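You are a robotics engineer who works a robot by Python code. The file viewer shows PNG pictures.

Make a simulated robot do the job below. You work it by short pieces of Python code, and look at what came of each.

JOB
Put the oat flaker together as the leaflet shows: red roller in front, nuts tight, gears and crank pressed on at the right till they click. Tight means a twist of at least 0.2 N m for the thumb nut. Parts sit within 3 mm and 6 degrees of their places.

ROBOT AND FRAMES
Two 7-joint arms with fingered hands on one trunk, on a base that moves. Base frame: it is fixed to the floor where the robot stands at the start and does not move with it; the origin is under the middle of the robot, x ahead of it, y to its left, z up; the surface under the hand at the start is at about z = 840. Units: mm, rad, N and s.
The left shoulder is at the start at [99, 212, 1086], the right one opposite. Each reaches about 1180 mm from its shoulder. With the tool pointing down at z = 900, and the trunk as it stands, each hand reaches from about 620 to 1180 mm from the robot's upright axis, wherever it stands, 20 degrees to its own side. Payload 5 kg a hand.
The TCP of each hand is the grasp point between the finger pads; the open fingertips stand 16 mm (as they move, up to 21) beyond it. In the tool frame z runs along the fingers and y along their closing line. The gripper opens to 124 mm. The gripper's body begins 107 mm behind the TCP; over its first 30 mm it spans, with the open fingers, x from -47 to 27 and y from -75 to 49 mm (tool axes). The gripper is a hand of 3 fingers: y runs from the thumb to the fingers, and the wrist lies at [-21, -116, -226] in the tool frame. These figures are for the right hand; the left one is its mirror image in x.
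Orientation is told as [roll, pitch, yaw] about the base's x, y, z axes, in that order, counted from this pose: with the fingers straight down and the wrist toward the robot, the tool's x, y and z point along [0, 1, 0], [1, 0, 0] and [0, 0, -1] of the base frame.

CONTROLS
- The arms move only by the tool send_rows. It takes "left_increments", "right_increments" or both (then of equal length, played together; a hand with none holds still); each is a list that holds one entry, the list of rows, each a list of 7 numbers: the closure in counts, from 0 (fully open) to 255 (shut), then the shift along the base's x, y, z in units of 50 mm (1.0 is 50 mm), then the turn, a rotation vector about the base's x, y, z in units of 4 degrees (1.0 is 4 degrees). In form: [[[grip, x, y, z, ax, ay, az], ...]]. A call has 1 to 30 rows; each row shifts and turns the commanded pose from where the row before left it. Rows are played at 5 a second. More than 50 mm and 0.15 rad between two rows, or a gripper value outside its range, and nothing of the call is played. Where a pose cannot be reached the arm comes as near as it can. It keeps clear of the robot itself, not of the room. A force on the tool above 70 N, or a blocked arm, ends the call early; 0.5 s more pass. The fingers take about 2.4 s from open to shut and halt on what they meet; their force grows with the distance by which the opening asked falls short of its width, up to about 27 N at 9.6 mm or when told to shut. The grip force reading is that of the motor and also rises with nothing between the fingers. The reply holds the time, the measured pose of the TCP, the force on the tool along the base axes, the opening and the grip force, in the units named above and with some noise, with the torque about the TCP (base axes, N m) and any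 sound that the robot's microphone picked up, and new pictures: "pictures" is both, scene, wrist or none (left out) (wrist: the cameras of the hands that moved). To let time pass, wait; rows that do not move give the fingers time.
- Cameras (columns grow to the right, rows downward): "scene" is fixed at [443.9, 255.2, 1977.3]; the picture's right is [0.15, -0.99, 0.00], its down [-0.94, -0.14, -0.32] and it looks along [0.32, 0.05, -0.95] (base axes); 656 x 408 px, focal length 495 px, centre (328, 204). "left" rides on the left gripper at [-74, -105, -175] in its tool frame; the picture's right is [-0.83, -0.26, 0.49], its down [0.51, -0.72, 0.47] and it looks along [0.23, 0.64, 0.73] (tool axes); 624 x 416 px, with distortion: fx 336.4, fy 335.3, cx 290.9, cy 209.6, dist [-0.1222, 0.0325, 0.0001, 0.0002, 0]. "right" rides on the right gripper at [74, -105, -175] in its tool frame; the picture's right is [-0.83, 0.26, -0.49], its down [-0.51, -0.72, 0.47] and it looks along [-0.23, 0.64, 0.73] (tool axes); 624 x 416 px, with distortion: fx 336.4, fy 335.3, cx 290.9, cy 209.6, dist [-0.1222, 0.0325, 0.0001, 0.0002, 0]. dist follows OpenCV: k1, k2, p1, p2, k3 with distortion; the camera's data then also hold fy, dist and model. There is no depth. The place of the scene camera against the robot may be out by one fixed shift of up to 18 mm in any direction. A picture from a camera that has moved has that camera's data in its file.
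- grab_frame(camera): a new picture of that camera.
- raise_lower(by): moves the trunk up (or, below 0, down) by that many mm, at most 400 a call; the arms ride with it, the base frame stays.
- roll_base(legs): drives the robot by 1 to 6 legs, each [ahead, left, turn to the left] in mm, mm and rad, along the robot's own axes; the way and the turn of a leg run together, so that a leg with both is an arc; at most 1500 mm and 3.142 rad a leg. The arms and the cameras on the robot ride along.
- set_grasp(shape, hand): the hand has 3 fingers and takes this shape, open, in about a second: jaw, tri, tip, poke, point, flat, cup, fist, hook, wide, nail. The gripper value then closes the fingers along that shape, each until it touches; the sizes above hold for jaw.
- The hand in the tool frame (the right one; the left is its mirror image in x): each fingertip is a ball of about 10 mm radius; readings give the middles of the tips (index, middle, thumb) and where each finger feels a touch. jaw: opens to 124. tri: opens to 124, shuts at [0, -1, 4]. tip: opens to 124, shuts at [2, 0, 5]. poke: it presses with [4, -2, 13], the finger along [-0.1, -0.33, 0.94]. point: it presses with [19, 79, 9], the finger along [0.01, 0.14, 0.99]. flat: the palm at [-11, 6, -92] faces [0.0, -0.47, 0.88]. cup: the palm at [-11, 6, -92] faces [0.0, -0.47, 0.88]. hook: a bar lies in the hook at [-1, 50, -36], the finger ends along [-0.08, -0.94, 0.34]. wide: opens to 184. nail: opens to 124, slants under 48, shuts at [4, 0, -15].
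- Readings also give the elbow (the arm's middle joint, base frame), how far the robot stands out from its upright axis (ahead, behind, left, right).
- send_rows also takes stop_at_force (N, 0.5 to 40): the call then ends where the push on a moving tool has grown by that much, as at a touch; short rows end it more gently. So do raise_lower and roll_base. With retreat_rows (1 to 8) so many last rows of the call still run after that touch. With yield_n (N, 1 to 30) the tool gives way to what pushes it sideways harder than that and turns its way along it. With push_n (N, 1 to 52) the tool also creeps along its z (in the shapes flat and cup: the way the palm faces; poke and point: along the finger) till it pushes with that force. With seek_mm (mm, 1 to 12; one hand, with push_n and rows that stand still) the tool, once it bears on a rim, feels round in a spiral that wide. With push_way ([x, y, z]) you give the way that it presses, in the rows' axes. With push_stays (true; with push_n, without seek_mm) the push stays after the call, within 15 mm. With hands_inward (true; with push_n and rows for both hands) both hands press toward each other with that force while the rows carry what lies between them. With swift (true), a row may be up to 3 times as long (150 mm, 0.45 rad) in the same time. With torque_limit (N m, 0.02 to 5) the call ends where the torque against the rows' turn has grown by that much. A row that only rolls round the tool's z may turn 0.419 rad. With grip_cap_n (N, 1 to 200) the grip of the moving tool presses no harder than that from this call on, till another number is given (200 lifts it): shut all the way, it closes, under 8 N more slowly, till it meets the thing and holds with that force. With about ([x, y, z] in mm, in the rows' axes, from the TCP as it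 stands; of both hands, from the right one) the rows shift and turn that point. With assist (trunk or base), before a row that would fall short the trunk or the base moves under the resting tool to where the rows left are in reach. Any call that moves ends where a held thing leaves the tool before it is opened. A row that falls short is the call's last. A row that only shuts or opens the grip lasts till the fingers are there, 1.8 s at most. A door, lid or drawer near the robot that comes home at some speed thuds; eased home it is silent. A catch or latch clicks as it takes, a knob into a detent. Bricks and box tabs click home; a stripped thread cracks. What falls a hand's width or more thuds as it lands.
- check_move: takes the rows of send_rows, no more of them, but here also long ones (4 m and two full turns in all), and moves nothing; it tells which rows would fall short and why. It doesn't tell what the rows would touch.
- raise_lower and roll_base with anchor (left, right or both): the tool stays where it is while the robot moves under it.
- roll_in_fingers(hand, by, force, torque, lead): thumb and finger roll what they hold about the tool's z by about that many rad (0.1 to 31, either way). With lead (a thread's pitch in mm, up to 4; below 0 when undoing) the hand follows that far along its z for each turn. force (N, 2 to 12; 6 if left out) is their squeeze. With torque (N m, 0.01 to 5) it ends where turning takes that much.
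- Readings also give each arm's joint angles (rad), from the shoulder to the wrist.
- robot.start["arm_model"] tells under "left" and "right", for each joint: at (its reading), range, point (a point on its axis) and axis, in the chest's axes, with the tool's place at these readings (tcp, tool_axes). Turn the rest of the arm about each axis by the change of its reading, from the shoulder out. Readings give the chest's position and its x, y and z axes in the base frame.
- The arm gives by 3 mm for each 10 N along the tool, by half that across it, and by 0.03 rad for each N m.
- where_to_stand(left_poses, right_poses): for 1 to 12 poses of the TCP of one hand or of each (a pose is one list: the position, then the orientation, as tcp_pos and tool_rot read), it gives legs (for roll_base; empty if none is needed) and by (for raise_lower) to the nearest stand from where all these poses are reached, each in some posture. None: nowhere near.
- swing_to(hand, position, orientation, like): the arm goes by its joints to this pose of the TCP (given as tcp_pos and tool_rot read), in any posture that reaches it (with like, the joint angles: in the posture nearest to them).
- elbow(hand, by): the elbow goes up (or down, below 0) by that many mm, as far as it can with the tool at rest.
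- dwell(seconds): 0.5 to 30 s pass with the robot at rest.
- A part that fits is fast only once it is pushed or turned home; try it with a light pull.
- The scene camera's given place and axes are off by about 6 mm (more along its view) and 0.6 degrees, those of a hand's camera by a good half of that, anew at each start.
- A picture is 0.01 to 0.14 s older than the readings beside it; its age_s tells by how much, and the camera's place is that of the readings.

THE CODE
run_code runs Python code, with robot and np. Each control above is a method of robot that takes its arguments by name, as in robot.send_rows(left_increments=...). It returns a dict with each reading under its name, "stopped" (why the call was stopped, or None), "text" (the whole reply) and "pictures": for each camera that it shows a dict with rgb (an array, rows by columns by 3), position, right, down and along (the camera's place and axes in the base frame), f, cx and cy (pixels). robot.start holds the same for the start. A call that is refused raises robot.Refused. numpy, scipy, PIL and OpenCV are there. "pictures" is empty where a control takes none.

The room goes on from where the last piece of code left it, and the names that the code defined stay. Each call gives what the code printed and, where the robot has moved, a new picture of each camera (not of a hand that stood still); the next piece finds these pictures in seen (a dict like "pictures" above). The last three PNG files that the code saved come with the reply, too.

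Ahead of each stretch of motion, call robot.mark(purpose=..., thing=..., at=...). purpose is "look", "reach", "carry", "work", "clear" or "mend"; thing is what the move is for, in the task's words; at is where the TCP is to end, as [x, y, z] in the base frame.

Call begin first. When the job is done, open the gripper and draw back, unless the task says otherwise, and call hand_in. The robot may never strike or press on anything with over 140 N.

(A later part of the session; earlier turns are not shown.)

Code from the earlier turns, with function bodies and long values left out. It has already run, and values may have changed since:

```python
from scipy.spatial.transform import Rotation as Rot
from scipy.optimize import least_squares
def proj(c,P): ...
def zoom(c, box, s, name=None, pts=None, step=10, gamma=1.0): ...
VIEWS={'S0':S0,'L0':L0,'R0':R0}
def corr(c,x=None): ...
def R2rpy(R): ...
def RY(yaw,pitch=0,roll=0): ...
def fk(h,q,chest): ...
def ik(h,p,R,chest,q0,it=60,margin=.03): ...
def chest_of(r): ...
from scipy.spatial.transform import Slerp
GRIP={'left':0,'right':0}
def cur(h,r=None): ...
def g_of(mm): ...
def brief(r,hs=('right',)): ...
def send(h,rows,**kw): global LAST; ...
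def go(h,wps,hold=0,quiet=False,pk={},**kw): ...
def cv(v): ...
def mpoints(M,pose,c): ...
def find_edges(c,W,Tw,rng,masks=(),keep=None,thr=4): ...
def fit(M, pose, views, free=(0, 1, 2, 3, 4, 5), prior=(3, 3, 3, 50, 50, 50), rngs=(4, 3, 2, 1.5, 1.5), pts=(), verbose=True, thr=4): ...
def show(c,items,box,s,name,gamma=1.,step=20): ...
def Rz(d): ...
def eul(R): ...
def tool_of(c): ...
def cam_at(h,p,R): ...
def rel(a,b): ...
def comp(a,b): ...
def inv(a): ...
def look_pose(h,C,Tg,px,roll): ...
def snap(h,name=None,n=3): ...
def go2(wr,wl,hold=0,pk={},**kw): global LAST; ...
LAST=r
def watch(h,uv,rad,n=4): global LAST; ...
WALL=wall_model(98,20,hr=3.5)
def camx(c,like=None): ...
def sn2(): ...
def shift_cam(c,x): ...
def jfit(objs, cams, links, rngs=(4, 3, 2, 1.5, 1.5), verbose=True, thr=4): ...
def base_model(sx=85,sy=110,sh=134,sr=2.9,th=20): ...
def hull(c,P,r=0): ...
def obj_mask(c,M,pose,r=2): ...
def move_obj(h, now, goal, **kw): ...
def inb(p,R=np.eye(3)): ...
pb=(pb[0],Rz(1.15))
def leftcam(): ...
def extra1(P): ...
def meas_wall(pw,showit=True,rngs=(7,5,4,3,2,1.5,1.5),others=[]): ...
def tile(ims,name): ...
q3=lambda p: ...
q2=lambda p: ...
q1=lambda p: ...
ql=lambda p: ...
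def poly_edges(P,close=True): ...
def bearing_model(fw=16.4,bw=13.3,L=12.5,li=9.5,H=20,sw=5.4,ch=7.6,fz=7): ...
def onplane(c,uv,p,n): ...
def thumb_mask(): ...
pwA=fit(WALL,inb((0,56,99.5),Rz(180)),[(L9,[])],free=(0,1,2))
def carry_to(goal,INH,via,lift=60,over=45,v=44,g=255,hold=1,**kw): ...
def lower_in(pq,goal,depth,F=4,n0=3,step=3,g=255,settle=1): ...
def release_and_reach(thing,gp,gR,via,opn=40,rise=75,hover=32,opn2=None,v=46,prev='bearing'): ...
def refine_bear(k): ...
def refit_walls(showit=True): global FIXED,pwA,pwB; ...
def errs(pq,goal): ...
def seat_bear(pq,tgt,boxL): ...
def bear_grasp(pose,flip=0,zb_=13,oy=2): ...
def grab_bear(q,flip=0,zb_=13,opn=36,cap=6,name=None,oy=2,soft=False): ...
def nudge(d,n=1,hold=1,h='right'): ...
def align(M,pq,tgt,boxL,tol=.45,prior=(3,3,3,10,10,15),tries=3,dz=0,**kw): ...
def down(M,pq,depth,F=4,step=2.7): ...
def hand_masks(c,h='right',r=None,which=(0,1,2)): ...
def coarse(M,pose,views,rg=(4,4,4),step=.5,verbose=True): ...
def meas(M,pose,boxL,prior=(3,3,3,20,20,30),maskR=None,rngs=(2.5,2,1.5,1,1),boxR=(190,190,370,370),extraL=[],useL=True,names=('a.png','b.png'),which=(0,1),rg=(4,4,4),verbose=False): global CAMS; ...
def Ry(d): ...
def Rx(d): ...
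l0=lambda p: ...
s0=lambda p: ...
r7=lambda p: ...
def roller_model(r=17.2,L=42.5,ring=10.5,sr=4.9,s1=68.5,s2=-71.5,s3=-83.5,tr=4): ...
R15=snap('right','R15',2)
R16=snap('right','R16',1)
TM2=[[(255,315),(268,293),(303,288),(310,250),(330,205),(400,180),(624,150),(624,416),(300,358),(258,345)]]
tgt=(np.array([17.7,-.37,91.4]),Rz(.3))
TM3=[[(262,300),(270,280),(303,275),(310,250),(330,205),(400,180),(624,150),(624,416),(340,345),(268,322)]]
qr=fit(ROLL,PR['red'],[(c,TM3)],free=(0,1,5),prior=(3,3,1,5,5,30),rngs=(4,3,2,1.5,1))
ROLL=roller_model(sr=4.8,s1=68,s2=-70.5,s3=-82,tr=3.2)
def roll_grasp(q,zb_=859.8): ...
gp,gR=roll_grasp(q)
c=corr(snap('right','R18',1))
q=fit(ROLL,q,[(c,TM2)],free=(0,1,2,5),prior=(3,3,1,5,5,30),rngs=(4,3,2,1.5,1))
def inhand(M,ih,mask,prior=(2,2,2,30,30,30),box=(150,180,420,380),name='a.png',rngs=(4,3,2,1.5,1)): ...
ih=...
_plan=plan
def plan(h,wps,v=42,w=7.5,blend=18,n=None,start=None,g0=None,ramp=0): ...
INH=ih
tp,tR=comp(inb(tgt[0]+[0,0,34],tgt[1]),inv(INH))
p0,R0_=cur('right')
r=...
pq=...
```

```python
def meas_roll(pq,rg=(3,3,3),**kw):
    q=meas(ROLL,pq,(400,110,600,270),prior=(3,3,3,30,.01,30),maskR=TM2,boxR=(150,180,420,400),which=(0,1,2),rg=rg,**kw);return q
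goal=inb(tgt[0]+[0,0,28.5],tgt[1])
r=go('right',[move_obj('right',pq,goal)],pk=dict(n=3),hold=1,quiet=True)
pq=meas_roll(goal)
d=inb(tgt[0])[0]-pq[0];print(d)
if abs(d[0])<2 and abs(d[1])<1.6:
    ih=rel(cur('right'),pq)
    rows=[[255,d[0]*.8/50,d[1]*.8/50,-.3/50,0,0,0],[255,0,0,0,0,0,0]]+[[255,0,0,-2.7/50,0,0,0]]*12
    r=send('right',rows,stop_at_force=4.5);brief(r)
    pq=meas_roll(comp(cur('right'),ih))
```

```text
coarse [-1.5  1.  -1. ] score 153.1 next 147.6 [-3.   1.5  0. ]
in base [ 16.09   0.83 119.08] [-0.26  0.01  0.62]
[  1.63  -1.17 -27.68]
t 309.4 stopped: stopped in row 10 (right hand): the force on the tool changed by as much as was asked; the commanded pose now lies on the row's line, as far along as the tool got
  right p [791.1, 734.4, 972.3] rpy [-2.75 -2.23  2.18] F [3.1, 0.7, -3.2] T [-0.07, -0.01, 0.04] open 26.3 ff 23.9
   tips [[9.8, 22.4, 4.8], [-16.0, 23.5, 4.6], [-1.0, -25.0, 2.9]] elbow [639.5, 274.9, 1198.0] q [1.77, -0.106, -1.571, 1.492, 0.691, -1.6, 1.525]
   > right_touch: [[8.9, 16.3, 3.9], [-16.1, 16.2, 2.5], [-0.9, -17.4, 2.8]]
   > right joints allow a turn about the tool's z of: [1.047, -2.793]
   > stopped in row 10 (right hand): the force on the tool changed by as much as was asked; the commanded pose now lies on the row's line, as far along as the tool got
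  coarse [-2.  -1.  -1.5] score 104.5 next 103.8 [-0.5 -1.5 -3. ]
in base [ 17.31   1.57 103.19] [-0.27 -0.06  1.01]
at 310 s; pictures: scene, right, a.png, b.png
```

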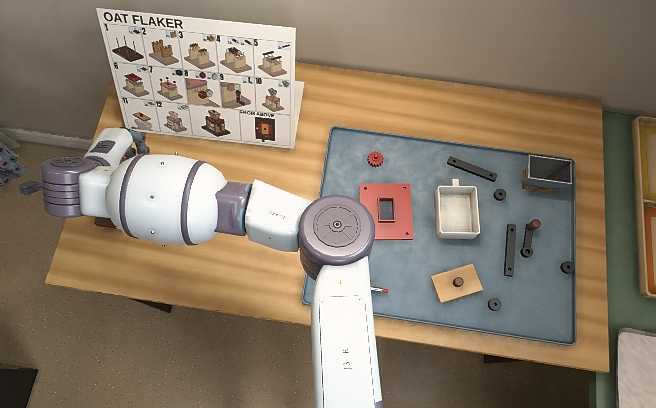

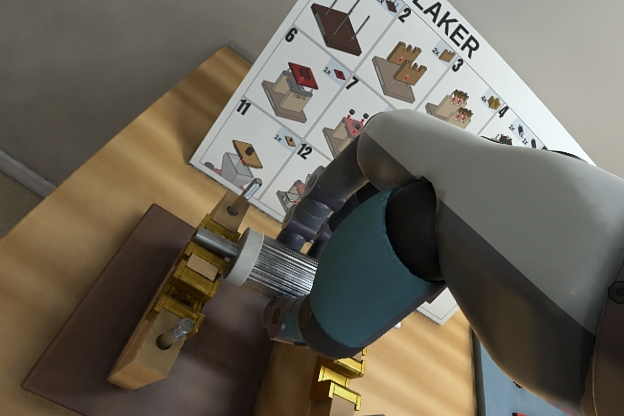

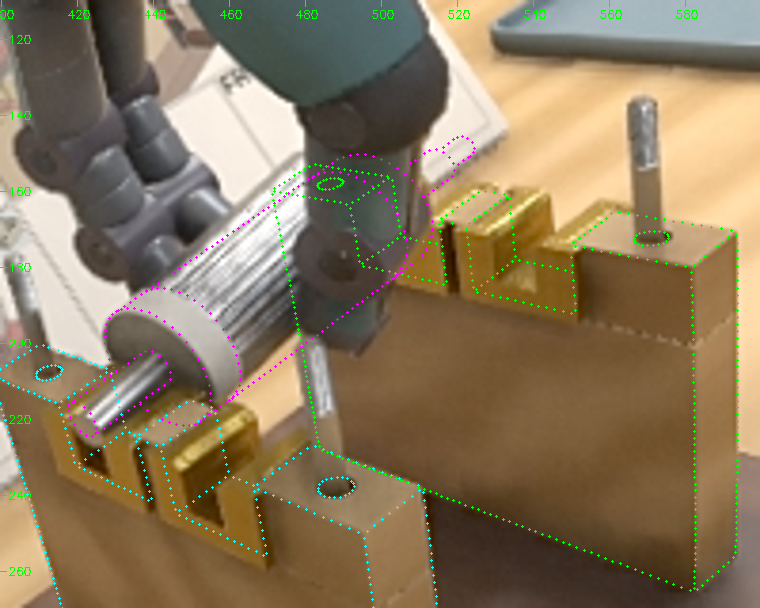

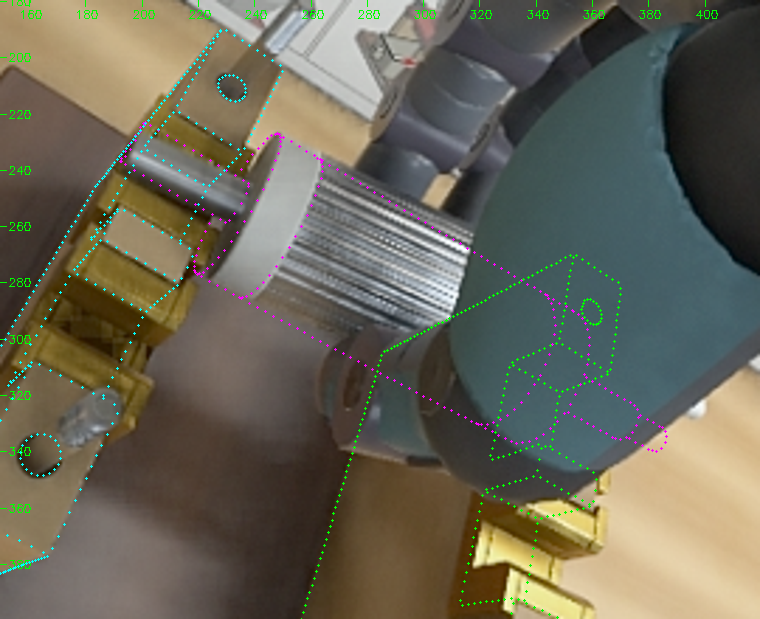

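```python
a,b=CAMS
V=[(a,TM2),(b,hand_masks(b))]
for t in (-16,-12,-9,-6):
    print(t,end='');coarse(ROLL,inb((17.5,0,108),Rx(t)),V,rg=(4,4,5),step=.7)
pq=meas(ROLL,inb((18,0,108),Rx(-9)),(400,110,600,270),prior=(3,3,3,80,.01,40),maskR=TM2,boxR=(150,180,420,400),which=(0,1,2),rg=(4,4,5),rngs=(4,3,2,1.5,1),verbose=True)
q=rel(pb,pq)
for p in [(0,42.5,-17.2),(0,-42.5,-17.2),(0,56,0),(0,-56,0)]: print(p,q[0]+q[1]@p)
```

```text
-16  coarse [-1.9 -3.3 -2.2] score 104.0 next 103.8 [-3.3 -2.6 -0.1]
-12  coarse [ 1.6 -1.2  0.6] score 136.8 next 135.3 [ 3.  -1.9 -0.8]
-9  coarse [ 0.9 -0.5 -0.1] score 138.7 next 136.2 [-0.5  0.2  1.3]
-6  coarse [ 0.2  0.2 -1.5] score 136.6 next 135.5 [ 1.6 -0.5 -2.9]
  coarse [-0.5  0.5  1. ] score 114.1 next 112.9 [ 1.  -0.5 -0.5]
  obj [ 1.87  0.29 -1.68 33.78  0.   44.7 ] sd [0.66 0.25 0.66 9.08 0.01 9.14]
  cam [-0.06  0.05  0.18 -0.23 -0.    0.28] sd [0.34 0.38 0.39 1.78 1.52 1.1 ]
  cam [ 0.08  0.01  0.1   0.06 -0.1  -0.05] sd [0.15 0.14 0.17 0.42 0.37 0.45]
  n [119, 68, 19, 52, 337, 343, 44, 241] med px 0.18
in base [ 19.38   0.77 107.32] [-7.07 -0.08  2.56]
(0, 42.5, -17.2) [17.63 40.79 85.03]
(0, -42.5, -17.2) [ 21.38 -43.48  95.48]
(0, 56, 0) [ 16.91  56.29 100.44]
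(0, -56, 0) [ 21.86 -54.75 114.21]
at 312 s; pictures: a.png, b.png
```

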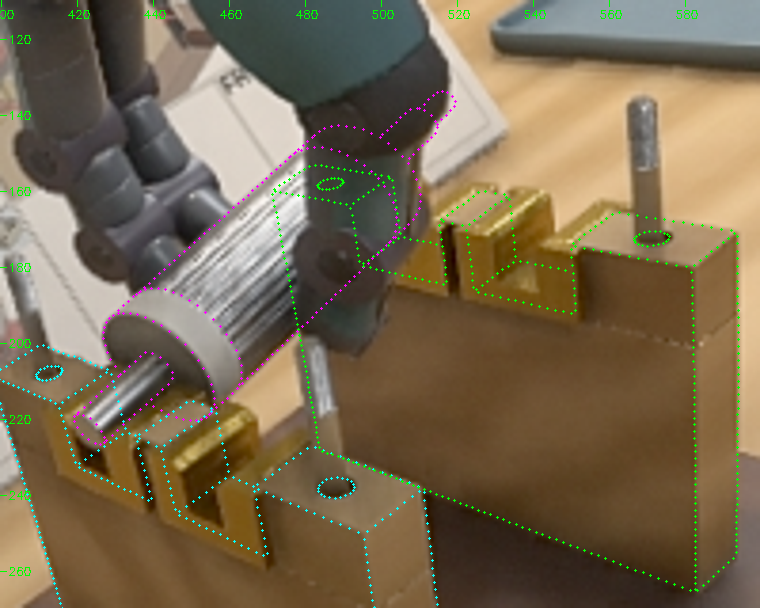

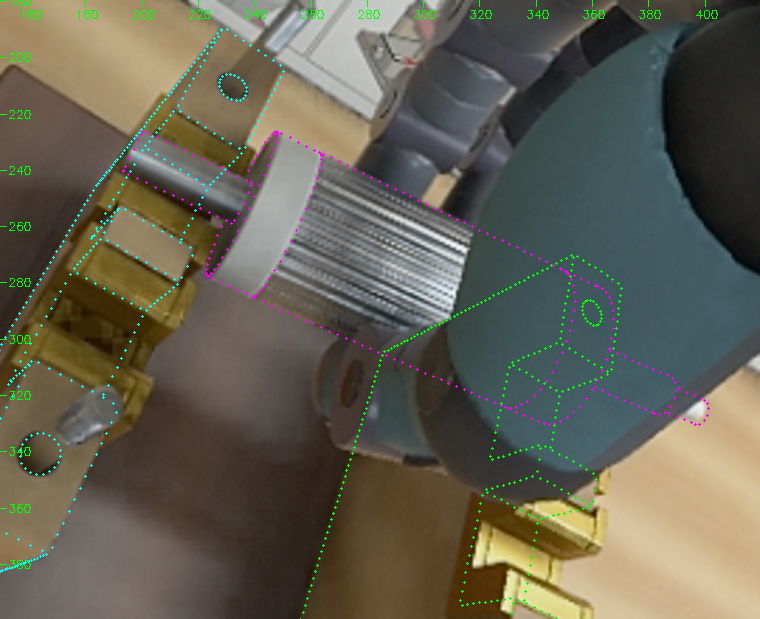

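```python
robot.mark(purpose='mend',thing='white roller, caught on the right bearing edge',at=(cur('right')[0]-[0,0,16]).tolist())
g1=move_obj('right',pq,(pq[0]+[-.8,1.6,.8],pq[1]));g2=move_obj('right',pq,inb((17.7,1.0,106.5),Rz(.3)))
rows=plan('right',[g1],n=2)+plan('right',[g2],n=5,start=g1)+[[255,0,0,0,0,0,0]]*2
r=send('right',rows);brief(r)
pq=meas(ROLL,inb((17.7,1.0,106.5),Rz(.3)),(400,110,600,270),prior=(3,3,3,80,.01,40),maskR=TM2,boxR=(150,180,420,400),which=(0,1,2),rg=(3,3,4),rngs=(4,3,2,1.5,1))
```

```text
t 314.5 stopped: None
  right p [788.7, 733.7, 971.2] rpy [ 4.41 -1.83 -0.46] F [0.7, 0.6, -5.5] T [-0.07, -0.03, 0.06] open 26.3 ff 24.2
   tips [[9.8, 22.4, 4.8], [-15.8, 23.0, 5.1], [0.8, -26.1, 3.1]] elbow [636.0, 252.2, 1178.6] q [1.726, -0.059, -1.536, 1.55, 0.653, -1.56, 1.613]
   > left_mean force: [-0.32, 0.31, 0.15]
   > right_mean force: [0.78, 0.34, -4.22]
   > right_touch: [[9.0, 15.9, 3.4], [-16.4, 14.6, 2.4], [2.1, -18.8, 2.7]]
   > right joints allow a turn about the tool's z of: [1.396, -3.142]
  coarse [ 1.  -0.5 -2.5] score 108.1 next 105.8 [ 2.5 -1.  -3.5]
in base [ 17.03   0.72 104.24] [ 2.01 -0.02 -1.63]
at 315 s; pictures: scene, right, a.png, b.png
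```

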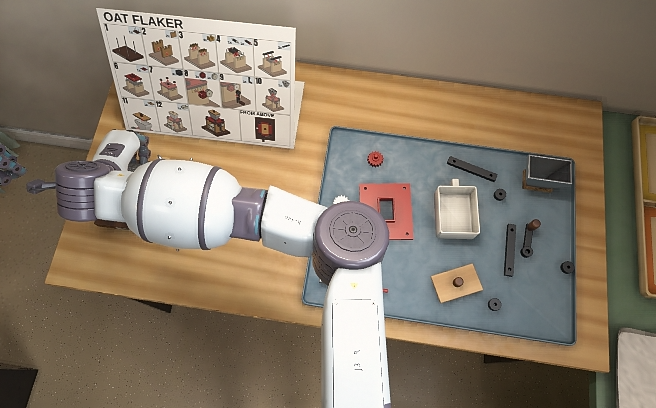

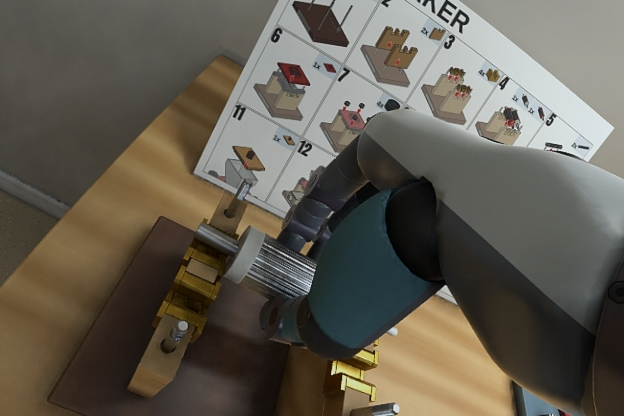

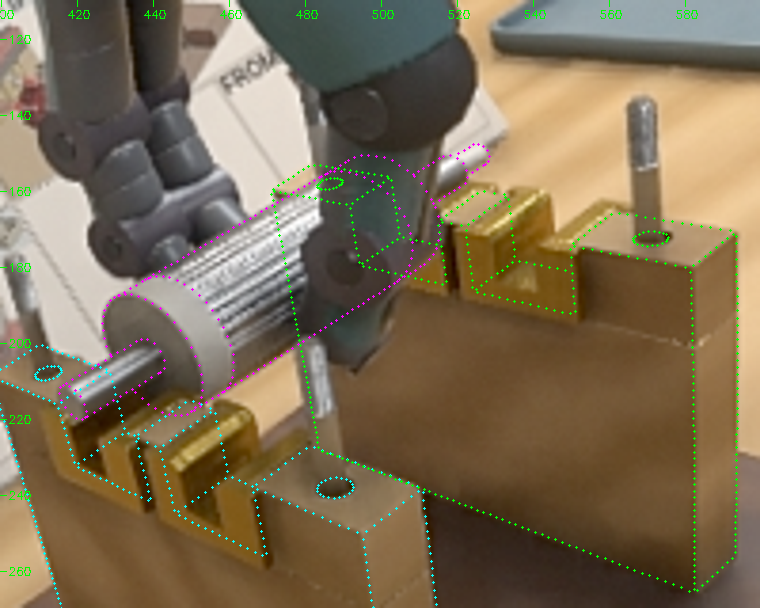

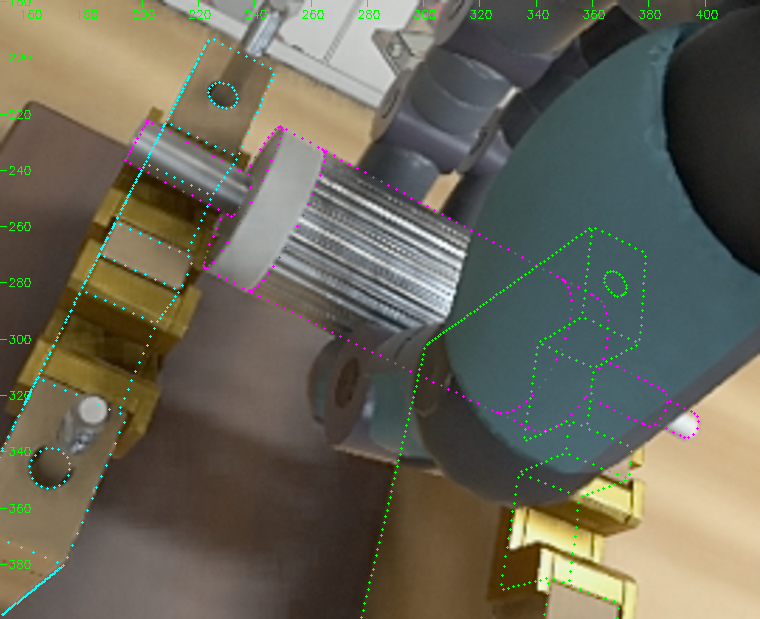

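```python
ih=rel(cur('right'),pq)
g2=move_obj('right',pq,inb((17.7,.2,101),Rx(.6)@Rz(0)))
rows=plan('right',[g2],n=3)+[[255,0,0,-2.2/50,0,0,0]]*7
r=send('right',rows,stop_at_force=7);brief(r)
pq=meas(ROLL,comp(cur('right'),ih),(400,110,600,270),prior=(3,3,3,60,.01,40),maskR=TM2,boxR=(150,180,420,400),which=(0,1,2),rg=(3,3,4),rngs=(4,3,2,1.5,1))
```

```text
t 319.8 stopped: stopped in row 10 (right hand): the force on the tool changed by as much as was asked; the commanded pose now lies on the row's line, as far along as the tool got
  right p [789.3, 733.0, 955.5] rpy [ 3.15 -2.01  1.2 ] F [0.6, -0.1, -4.0] T [-0.05, -0.05, -0.01] open 26.2 ff 23.7
   tips [[9.8, 22.4, 4.8], [-15.8, 23.0, 5.1], [-0.3, -26.5, 2.6]] elbow [639.3, 254.5, 1176.5] q [1.726, -0.063, -1.559, 1.539, 0.649, -1.543, 1.592]
   > right_touch: [[9.3, 15.5, 3.0], [-15.6, 15.7, 3.5], [0.2, -18.8, 3.4]]
   > right joints allow a turn about the tool's z of: [1.396, -2.967]
   > stopped in row 10 (right hand): the force on the tool changed by as much as was asked; the commanded pose now lies on the row's line, as far along as the tool got
  coarse [-2.5  0.5  4. ] score 101.9 next 101.2 [-1.   0.   1.5]
in base [16.08 -0.34 92.06] [-0.91 -0.16 -0.33]
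at 320 s; pictures: scene, right, a.png, b.png
```

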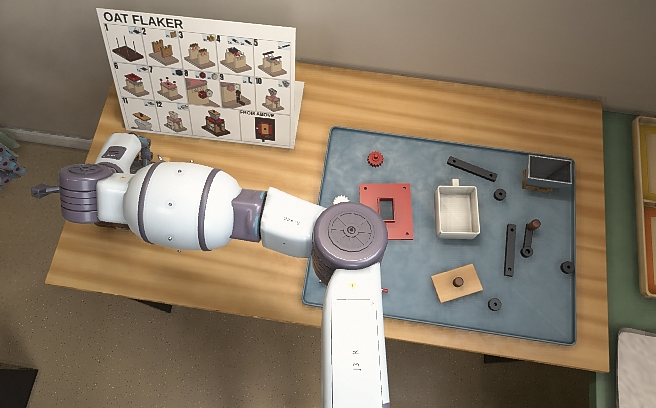

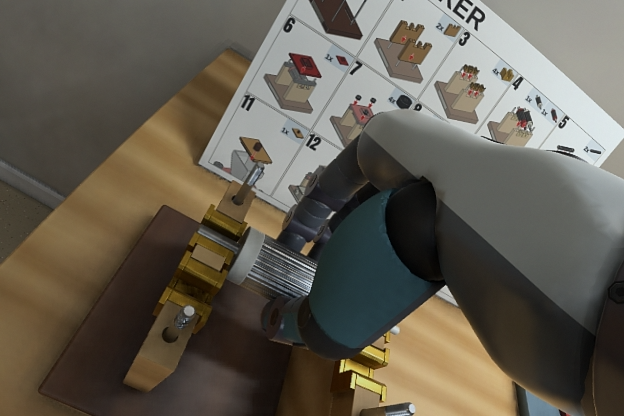

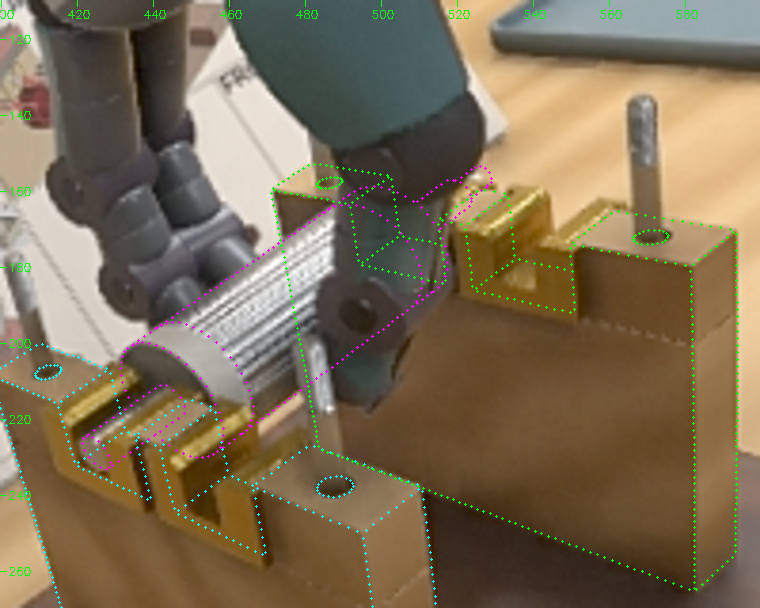

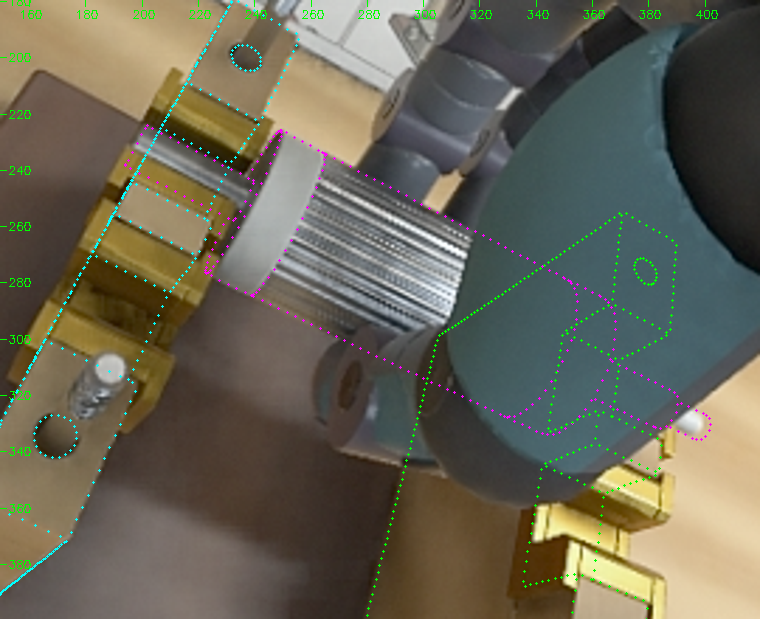

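```python
def long_rows(h,poses,g=None):
    rows=[];p,R=cur(h)
    for P,Q in poses:
        rows.append([GRIP[h] if g is None else g]+((np.array(P)-p)/50).tolist()+(np.degrees(Rot.from_matrix(Q@R.T).as_rotvec())/4).tolist());p,R=np.array(P,float),Q
    return rows
def test(h,poses): return robot.check_move(**{h+'_increments':[long_rows(h,poses)]})['text']
Rt=RY(1.3,-72)
seq=[((780,729,1040),RY(1)),((636,240,960),RY(0)),((636,240,864),RY(0,-2)),((640,250,930),RY(0,-2)),((720,500,1020),RY(1,-35)),((745,640,1050),RY(1,-60)),((752,729,1040),Rt),((752,729,957),Rt),((700,729,975),Rt)]
print(test('right',seq))
chest=chest_of(LAST);q=np.array(LAST['right_joint angles'])
pp,RR=cur('right')
for P,Q in seq:
    for t in np.linspace(0,1,9)[1:]:
        Rm=Slerp([0,1],Rot.from_matrix([RR,Q]))(t).as_matrix();q,ok=ik('right',pp+(np.array(P)-pp)*t,Rm,chest,q)
    pp,RR=np.array(P,float),Q;f=fk('right',q,chest);print(P,ok,q,'elbow',f[2][3],'wrist',f[2][5])
```

```text
every row is in reach
right fingertips at the last pose, as now bent (base frame): [[711.0, 738.0, 995.0], [711.0, 712.0, 996.0], [694.0, 728.0, 950.0]]
(780, 729, 1040) True [ 1.82 -0.08 -1.47  1.55  0.78 -1.67  1.52] elbow [ 646.24  264.85 1224.2 ] wrist [ 664.42  705.59 1265.49]
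(636, 240, 960) False [ 1.69  1.07 -1.58  2.48  0.66 -1.44  1.47] elbow [ 424.06 -210.63 1216.56] wrist [ 527.45  219.05 1185.3 ]
(636, 240, 864) True [ 1.55  1.05 -1.71  2.42  0.36 -1.35  1.56] elbow [ 417.74 -204.92 1174.67] wrist [ 512.15  218.63 1085.32]
(640, 250, 930) True [ 1.65  1.04 -1.64  2.48  0.52 -1.43  1.53] elbow [ 430.96 -203.28 1201.12] wrist [ 516.22  228.62 1151.28]
(720, 500, 1020) True [ 1.69  0.37 -1.72  2.28 -0.02 -1.88  1.69] elbow [ 614.61   48.29 1158.57] wrist [ 496.16  474.74 1138.27]
(745, 640, 1050) True [ 1.69  0.04 -1.86  1.96 -0.44 -1.98  1.69] elbow [ 634.44  203.1  1146.29] wrist [ 492.19  614.23 1062.42]
(752, 729, 1040) True [ 1.66 -0.15 -1.95  1.68 -0.6  -1.97  1.74] elbow [ 618.84  296.04 1133.72] wrist [502.11 701.87 999.67]
(752, 729, 957) True [ 1.56 -0.17 -2.03  1.55 -0.65 -1.95  1.84] elbow [ 597.85  304.49 1087.46] wrist [502.19 701.9  916.54]
(700, 729, 975) True [ 1.46 -0.15 -1.95  1.65 -0.8  -1.98  1.68] elbow [ 580.4   294.27 1049.58] wrist [450.41 701.92 934.58]
at 323 s; pictures: scene
```

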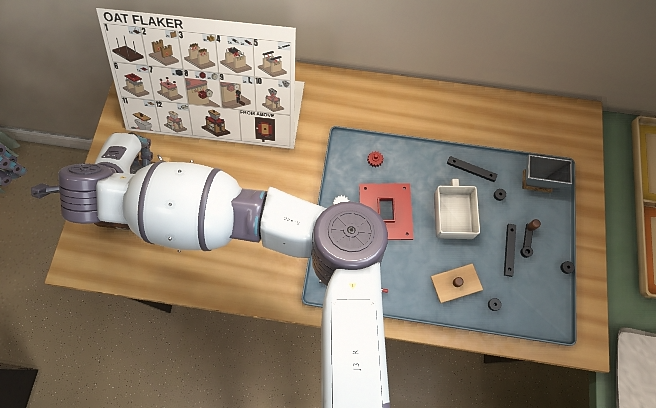

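```python
gp,gR=roll_grasp(qr)
p0,R0_=cur('right')
robot.mark(purpose='clear',thing='white roller',at=(p0+[0,0,70]).tolist())
r=send('right',[[g_of(47),0,0,0,0,0,0]]);print(r['right_opening'],r['right_force'])
robot.mark(purpose='reach',thing='red roller',at=gp.tolist())
r=go('right',[(p0+[0,0,85],None,g_of(47)),((745,530,1035),RY(0,-2)),(gp+[18,20,85],gR,g_of(45)),(gp+[0,0,40],gR)],pk=dict(v=44,blend=14))
c=corr(snap('right','R19',2))
q=fit(ROLL,qr,[(c,thumb_mask()+hand_masks(c,which=(0,1)))],free=(0,1,5),prior=(3,3,1,5,5,10),rngs=(4,3,2,1.5,1));print(q[0],eul(q[1]))
show(c,[(ROLL,q)],(150,200,400,400),3,'a.png',.8);refit_walls(False)
b=leftcam();pwh=fit(ROLL,inb((17.7,0,91.4)),[(b,[obj_mask(b,WALL,pwA,1)])],free=(0,1,2,5),prior=(1.5,1.5,.7,5,5,10),rngs=(2,1.5,1,1));print(rel(pb,pwh)[0])
show(b,[(ROLL,pwh)],(384,125,624,285),5,'b.png',.7)
```

```text
46.2 [-0.2, 0.3, -0.3]
t 328.8 stopped: None
  right p [636.6, 244.7, 906.2] rpy [ 0.11 -1.83  0.  ] F [-0.3, -0.5, 0.0] T [0.04, 0.0, 0.0] open 45.2 ff 0.1
   tips [[9.2, 31.8, 4.9], [-13.8, 31.6, 5.0], [0.3, -33.9, 2.8]] elbow [426.6, -208.5, 1198.5] q [1.656, 1.049, -1.712, 2.468, 0.464, -1.393, 1.557]
   > right joints allow a turn about the tool's z of: [1.396, -4.538]
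fit dx [-0.81  1.59  0.    0.    0.    1.24] sd [0.1  0.1  2.59] n [141] med px 0.135
[632.2  239.13 865.2 ] [ 0.    0.   -0.14]
wall [-0.48 56.09 99.4 ] [ -0.16  -0.08 179.83]
wall [ -0.3  -57.05  99.47] [ -0.03  -0.07 179.92]
fit dx [-2.84  1.63  1.8   0.    0.   11.68] sd [0.6  0.59 0.46 2.68] n [169] med px 0.175
[14.89  1.68 93.2 ]
at 332 s; pictures: scene, right, a.png, b.png
```

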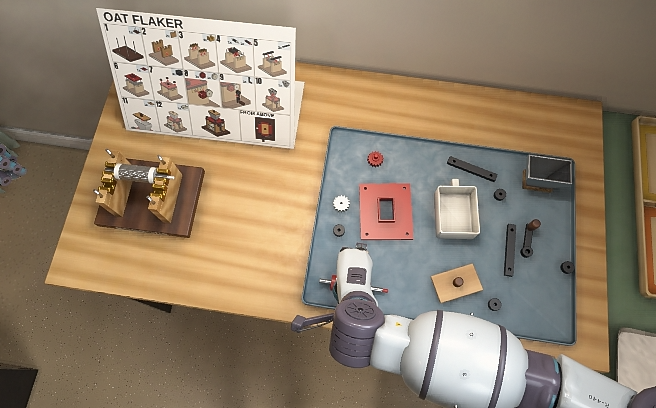

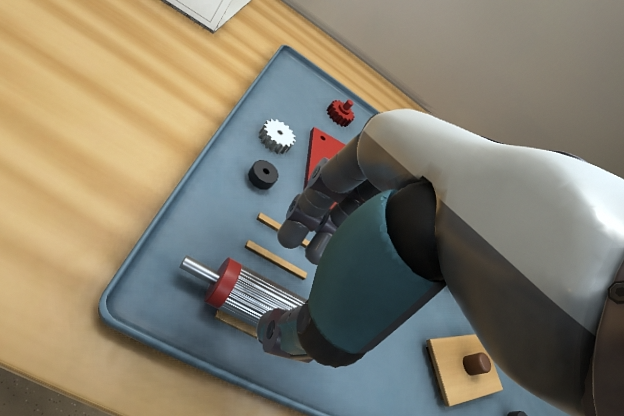

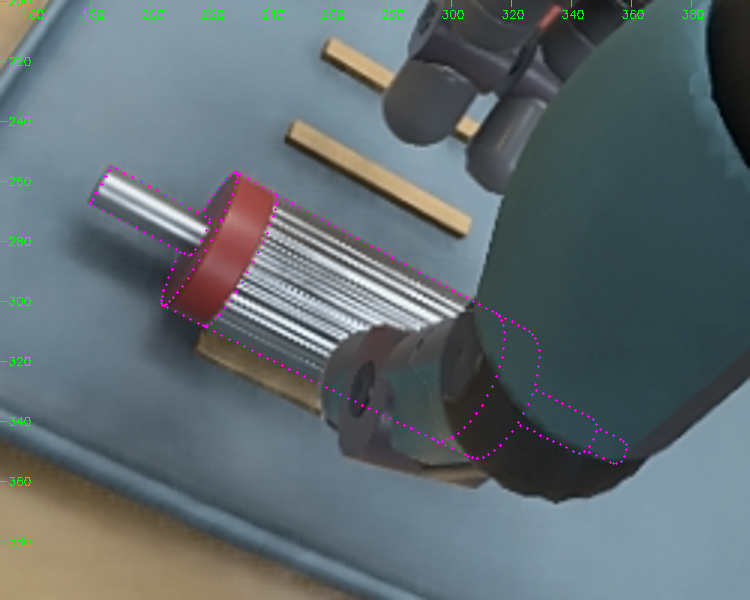

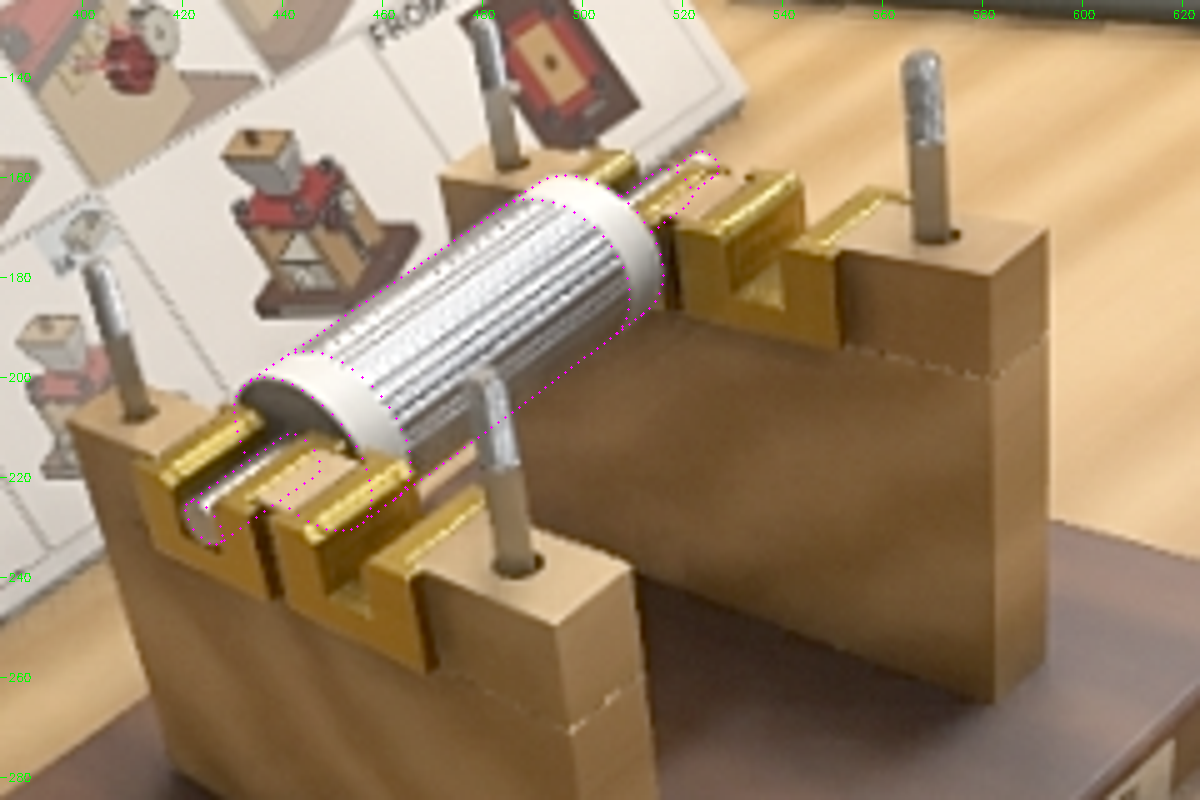

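```python
ROLL=roller_model(r=17.4,L=43,ring=10.6,sr=4.85,s1=68.7,s2=-71.2,s3=-82.8,tr=3.2)
pwh=fit(ROLL,inb((17.7,0,91.4)),[(b,[obj_mask(b,WALL,pwA,1)])],free=(0,1,2,5),prior=(1.5,1.5,.7,5,5,10),rngs=(2,1.5,1,1));print(rel(pb,pwh)[0])
gp,gR=roll_grasp(q,859.6)
r=go('right',[(gp+[0,0,8],gR,g_of(43))],pk=dict(n=3),quiet=True);print(r['right_opening'],r['right_tcp_pos'],r['right_force'])
r=go('right',[(gp,gR,g_of(43))],pk=dict(n=3),stop_at_force=3,quiet=True);print(r['right_tcp_pos'],r['stopped'])
r=send('right',[[255,0,0,0,0,0,0]],grip_cap_n=24); brief(r)
c=corr(snap('right',None,1))
q=fit(ROLL,q,[(c,TM2)],free=(0,1,2,5),prior=(3,3,1,5,5,30),rngs=(4,3,2,1.5,1));INH=rel(cur('right'),q);print(q[0],eul(q[1]),INH[0])
assert INH[0][2]<0
tgt=(np.array([-18.4,-.5,91.4]),Rz(0))
robot.mark(purpose='carry',thing='red roller into the front bearings',at=inb(*tgt)[0].tolist())
p0,R0_=cur('right')
r=go('right',[(p0+[0,0,15],None,255)],pk=dict(n=4),hold=1)
INH=inhand(ROLL,INH,TM2,prior=(2,2,2,40,.01,30))
```

```text
fit dx [-0.55 -0.51 -0.09  0.    0.   13.34] sd [0.48 0.47 0.36 2.54] n [168] med px 0.16
[17.14 -0.5  91.31]
43.6 [635.4, 238.9, 867.8] [0.8, 0.8, 0.1]
[633.7, 241.8, 865.0] None
t 337.6 stopped: None
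  right p [633.6, 241.9, 864.5] rpy [ 0.   -2.23 -0.34] F [-0.5, 0.4, 0.0] T [-0.06, -0.01, 0.08] open 30.1 ff 24.1
   tips [[7.4, 23.4, 4.7], [-16.2, 23.6, 5.2], [0.2, -26.5, 2.8]] elbow [424.1, -205.0, 1179.4] q [1.588, 1.037, -1.756, 2.429, 0.353, -1.363, 1.595]
   > left_mean force: [-0.04, 0.17, -0.09]
   > right_mean force: [0.98, 0.04, 0.09]
   > right_touch: [[7.8, 15.6, 3.7], [-15.6, 16.7, 4.5], [-0.7, -18.0, 3.3]]
   > right joints allow a turn about the tool's z of: [1.396, -4.712]
fit dx [  1.61  -1.93  -4.19   0.     0.   -10.96] sd [0.55 0.17 0.69 4.91] n [117] med px 0.205
[633.81 237.2  861.01] [ 0.    0.   -0.77] [-4.7   0.11  3.5 ]
Traceback (most recent call last):
  File "code84", line 10, in <module>
    assert INH[0][2]<0
           ^^^^^^^^^^^
AssertionError
at 338 s; pictures: scene, right
```

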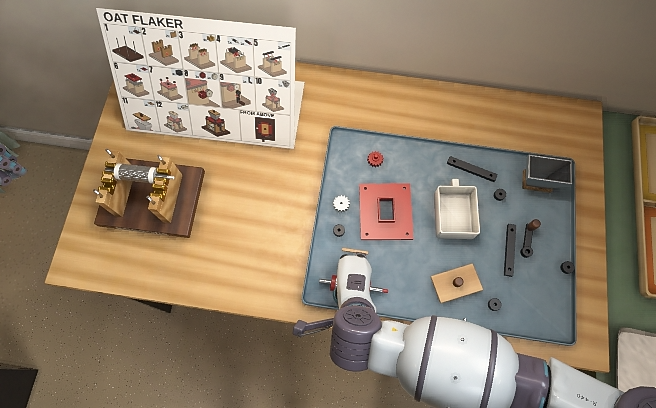

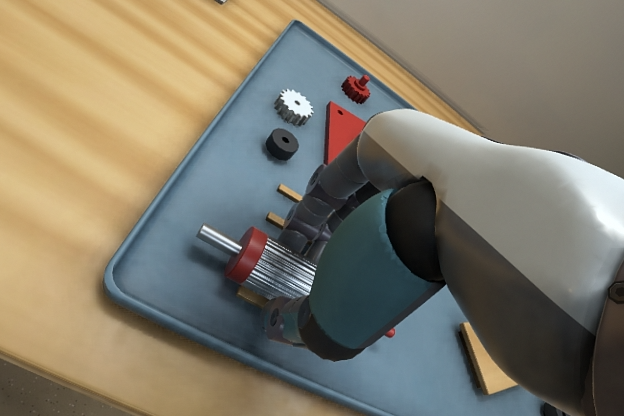

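```python
q=fit(ROLL,(np.array([632.2,239.1,865.2]),np.eye(3)),[(c,TM2)],free=(0,1,5),prior=(3,3,1,5,5,30),rngs=(4,3,2,1.5,1));INH=rel(cur('right'),q);print(q[0],eul(q[1]),INH[0])
show(c,[(ROLL,q)],(180,200,410,360),4.5,'b.png',.8)
tgt=(np.array([-18.4,-.5,91.4]),Rz(0))
robot.mark(purpose='carry',thing='red roller into the front bearings',at=inb(*tgt)[0].tolist())
p0,R0_=cur('right');c_before=c
r=go('right',[(p0+[0,0,15],None,255)],pk=dict(n=4),hold=2)
c_after=corr(snap('right',None,1))
for cc in (c_before,c_after):
    T_=cc['tool'];qq=fit(ROLL,comp(T_,INH),[(cc,TM2)],prior=(2,2,2,40,.01,30),verbose=False);print(rel(T_,qq)[0],eul(qq[1]))
tile([zoom(cc,(190,210,330,320),5,gamma=.8) for cc in (c_before,c_after)],'a.png')
```

```text
fit dx [ -2.39  -0.74   0.     0.     0.   -35.63] sd [0.2  0.07 3.99] n [98] med px 0.265
[629.81 238.36 865.2 ] [ 0.    0.   -2.04] [-3.57 -3.74 -0.85]
t 339.8 stopped: None
  right p [632.7, 241.4, 878.8] rpy [ 0.11 -2.23 -0.46] F [0.6, 0.4, -5.7] T [0.01, -0.02, 0.02] open 29.1 ff 24.1
   tips [[7.4, 23.4, 4.7], [-14.6, 23.4, 5.3], [0.2, -26.5, 2.8]] elbow [426.8, -204.8, 1187.1] q [1.611, 1.044, -1.751, 2.449, 0.382, -1.375, 1.592]
   > left_mean force: [-0.57, 0.33, -0.35]
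   > right_mean force: [-0.07, -0.26, -5.59]
   > right_touch: [[7.9, 15.7, 4.3], [-14.3, 16.5, 4.8], [0.0, -18.1, 2.6]]
   > right joints allow a turn about the tool's z of: [1.396, -4.712]
[-4.73  0.08  4.41] [ 0.57  0.02 -1.01]
[-5.38  1.55  7.35] [ 2.72  0.07 -0.94]
at 340 s; pictures: scene, right, b.png, a.png
```

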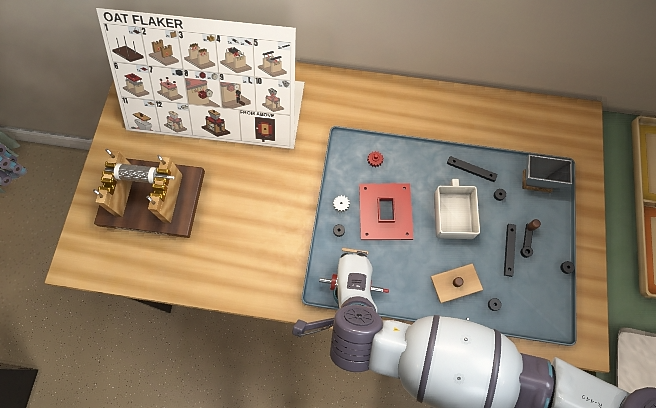

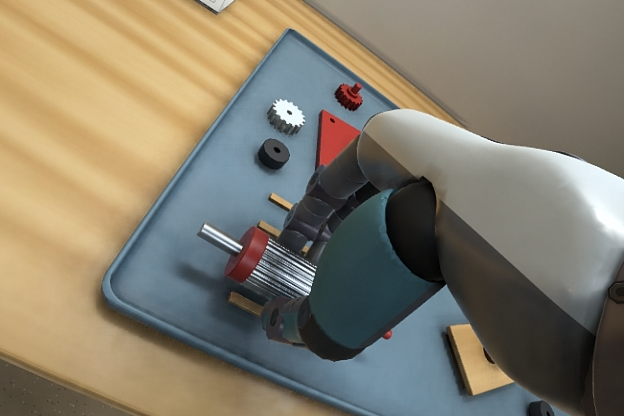

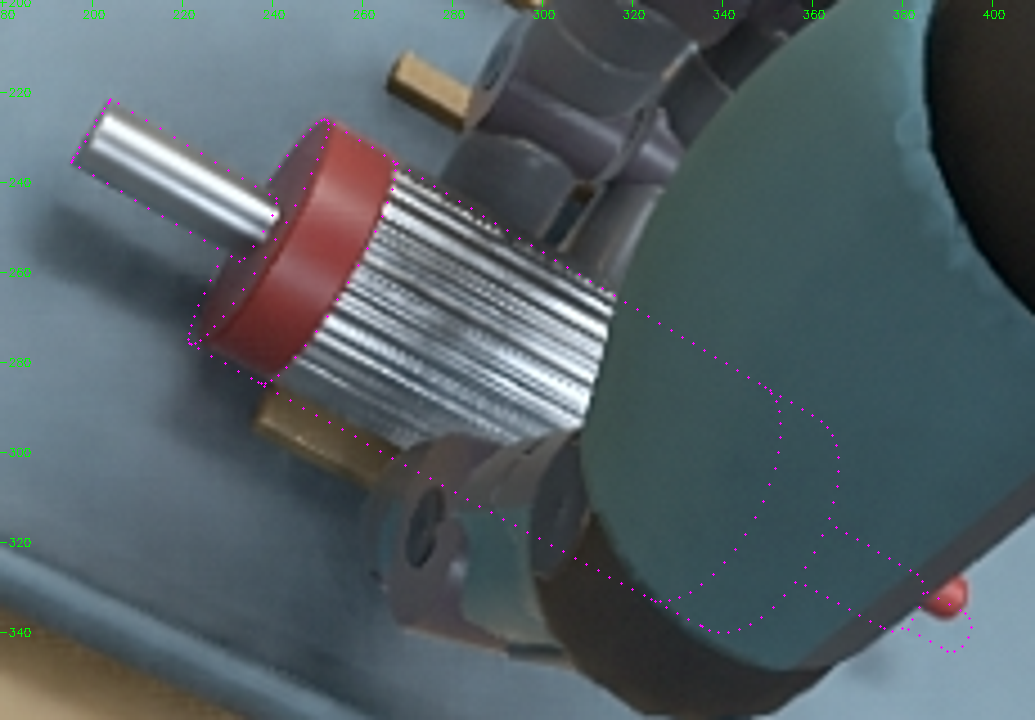

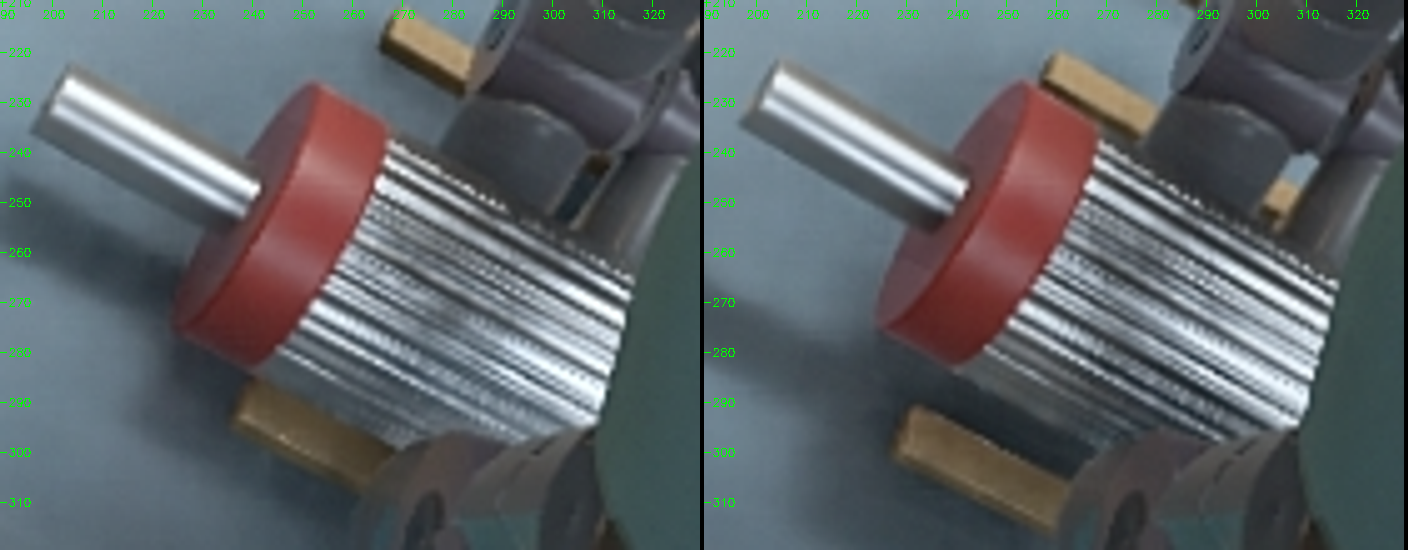

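```python
def fit_dims(mk,par,free,pose,views,steps=(.3,),pfree=(0,1,5),prior=(2,2,1,5,5,20)):
    # least squares on shape parameters and pose, per view cameras fixed
    par=dict(par);x=np.zeros(len(free)+len(pfree)*len(views))
    for it,rng in enumerate((2.5,2,1.5,1.2)):
        def build(x):
            pp=dict(par);pp.update({k:par[k]+x[i] for i,k in enumerate(free)});return pp
        def ps(x,j):
            y=np.zeros(6);y[list(pfree)]=x[len(free)+j*len(pfree):][:len(pfree)];return pose[0]+y[:3],Rot.from_rotvec(y[3:]/1000).as_matrix()@pose[1]
        M=mk(**build(x));D=[]
        for j,(c,ms) in enumerate(views):
            p,R=ps(x,j);P,Tn=mpoints(M,(p,R),c);e,n,ok,w=find_edges(c,p+P@R.T,Tn@R.T,rng,ms);dP=[]
            from scipy.spatial import cKDTree
            for i,k in enumerate(free):
                xx=x.copy();xx[i]+=.05;P2,T2=mpoints(mk(**build(xx)),(p,R),c);d,ix=cKDTree(P2).query(P);dP.append(np.where((d<.15)[:,None],(P2[ix]-P)/.05,0))
            D.append((c,P[ok],np.array(dP)[:,ok],e[ok],n[ok],w[ok]))
        x0=x.copy()
        def f(x):
            r=[]
            for j,(c,P,dP,e,n,w) in enumerate(D):
                p,R=ps(x,j);Q=P+np.tensordot((x-x0)[:len(free)],dP,1);r.append(((proj(c,p+Q@R.T)-e)*n).sum(1)*w/.4)
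            return np.concatenate(r+[x[:len(free)]/1.5,x[len(free):]/np.tile(np.array(prior,float)[list(pfree)],len(views))])
        x=least_squares(f,x,loss='cauchy').x
    print({k:round(v,2) for k,v in build(x).items()},[ps(x,j)[0].round(1).tolist() for j in range(len(views))]);return build(x)
par=dict(r=17.1,L=42.5,ring=10.5,sr=4.8,s1=68,s2=-70.5,s3=-82,tr=3.2)
fit_dims(roller_model,par,['r','L','ring','sr','s1','s2','s3','tr'],(np.array([633,238,865.]),np.eye(3)),[(corr(VIEWS['R17']),TM3),(corr(VIEWS['R18']),TM2),(corr(R16),TM2),(corr(R15),thumb_mask()),(cv('L0'),[])])
fit_dims(roller_model,par,['r','L','ring','sr','s1','s2','s3','tr'],(np.array([698.6,238.3,865.]),Rz(.4)),[(corr(VIEWS['R17']),TM3),(corr(R16),TM2),(corr(R15),thumb_mask()),(cv('L0'),[])]);
```

```text
{'r': np.float64(17.39), 'L': np.float64(41.98), 'ring': np.float64(9.73), 'sr': np.float64(4.98), 's1': np.float64(68.54), 's2': np.float64(-69.96), 's3': np.float64(-82.08), 'tr': np.float64(3.9)} [[633.0, 237.6, 865.0], [633.4, 238.2, 865.0], [633.7, 238.1, 865.0], [633.8, 238.3, 865.0], [633.0, 238.5, 865.0]]
{'r': np.float64(17.33), 'L': np.float64(42.24), 'ring': np.float64(9.95), 'sr': np.float64(4.93), 's1': np.float64(68.55), 's2': np.float64(-70.14), 's3': np.float64(-81.9), 'tr': np.float64(2.34)} [[698.7, 238.6, 865.0], [698.5, 238.2, 865.0], [698.4, 238.3, 865.0], [698.2, 238.2, 865.0]]
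at 340 s; pictures: none, as the robot has not moved
```

```python
ROLL=roller_model(r=17.4,L=42,ring=10,sr=5,s1=68.5,s2=-70,s3=-82,tr=3.9)
qq=fit(ROLL,comp(c_after['tool'],(np.array([-3.5,-1.8,-.5]),INH[1]@Rz(1.5))),[(c_after,TM2)],prior=(2,1,1.5,30,.01,30));INH=rel(c_after['tool'],qq);print(INH[0],eul(qq[1]))
show(c_after,[(ROLL,qq)],(180,200,410,360),3.5,'c.png',.8)
b=leftcam();pwh=fit(ROLL,inb((17.7,0,91.4)),[(b,[obj_mask(b,WALL,pwA,1)])],free=(0,1,2,5),prior=(1.5,1.5,.3,5,5,10),rngs=(2,1.5,1,1));print(rel(pb,pwh)[0])
TILT=-70
tp,tR=comp(inb(tgt[0]+[-1,0,42],Ry(TILT)),inv(INH));p0,R0_=cur('right');print(tp,np.degrees(R2rpy(tR)))
r=go('right',[(p0+[8,12,45],None,255),((715,470,1010),RY(1,-32)),((742,610,1042),RY(1,-62)),(tp+[0,-8,42],tR),(tp,tR)],pk=dict(v=31,ramp=4,blend=16),hold=0)
assert not r['stopped']
pq=meas(ROLL,comp(cur('right'),INH),(410,100,624,290),prior=(4,4,4,50,.01,40),maskR=TM2,boxR=(130,150,420,400),which=(0,1,2),rg=(5,5,5),rngs=(4,3,2,1.5,1))
```

```text
fit dx [ 2.98 -0.78 -6.58 56.39 -0.   -0.09] sd [0.5  0.16 0.76 6.16 0.01 4.38] n [143] med px 0.24
[-4.27  0.92  6.19] [ 3.35  0.04 -0.66]
fit dx [-3.27  1.96  1.89  0.    0.    4.66] sd [0.71 0.71 0.53 3.13] n [165] med px 0.21
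[14.47  2.02 93.29]
[745.28 732.59 999.37] [ -4.25 -72.25   2.23]
t 347.8 stopped: None
  right p [743.3, 730.4, 999.1] rpy [ -4.53 -72.19   2.12] F [0.5, 0.7, -5.9] T [0.02, 0.0, -0.03] open 27.7 ff 24.5
   tips [[9.1, 21.4, 4.7], [-16.4, 21.8, 4.9], [0.0, -26.4, 2.6]] elbow [506.9, 277.3, 950.4] q [1.166, -0.105, -1.585, 1.588, -1.14, -1.655, 1.433]
   > right_touch: [[7.9, 15.0, 4.1], [-16.4, 15.3, 5.6], [-0.5, -20.0, 2.5]]
   > right joints allow a turn about the tool's z of: [1.222, -3.84]
  coarse [-4.   2.5 -1.5] score 182.1 next 163.8 [-2.5  2.5 -2.5]
in base [-25.66  -0.39 131.7 ] [ -1.91 -69.93   0.12]
at 348 s; pictures: scene, right, c.png, a.png, b.png
```

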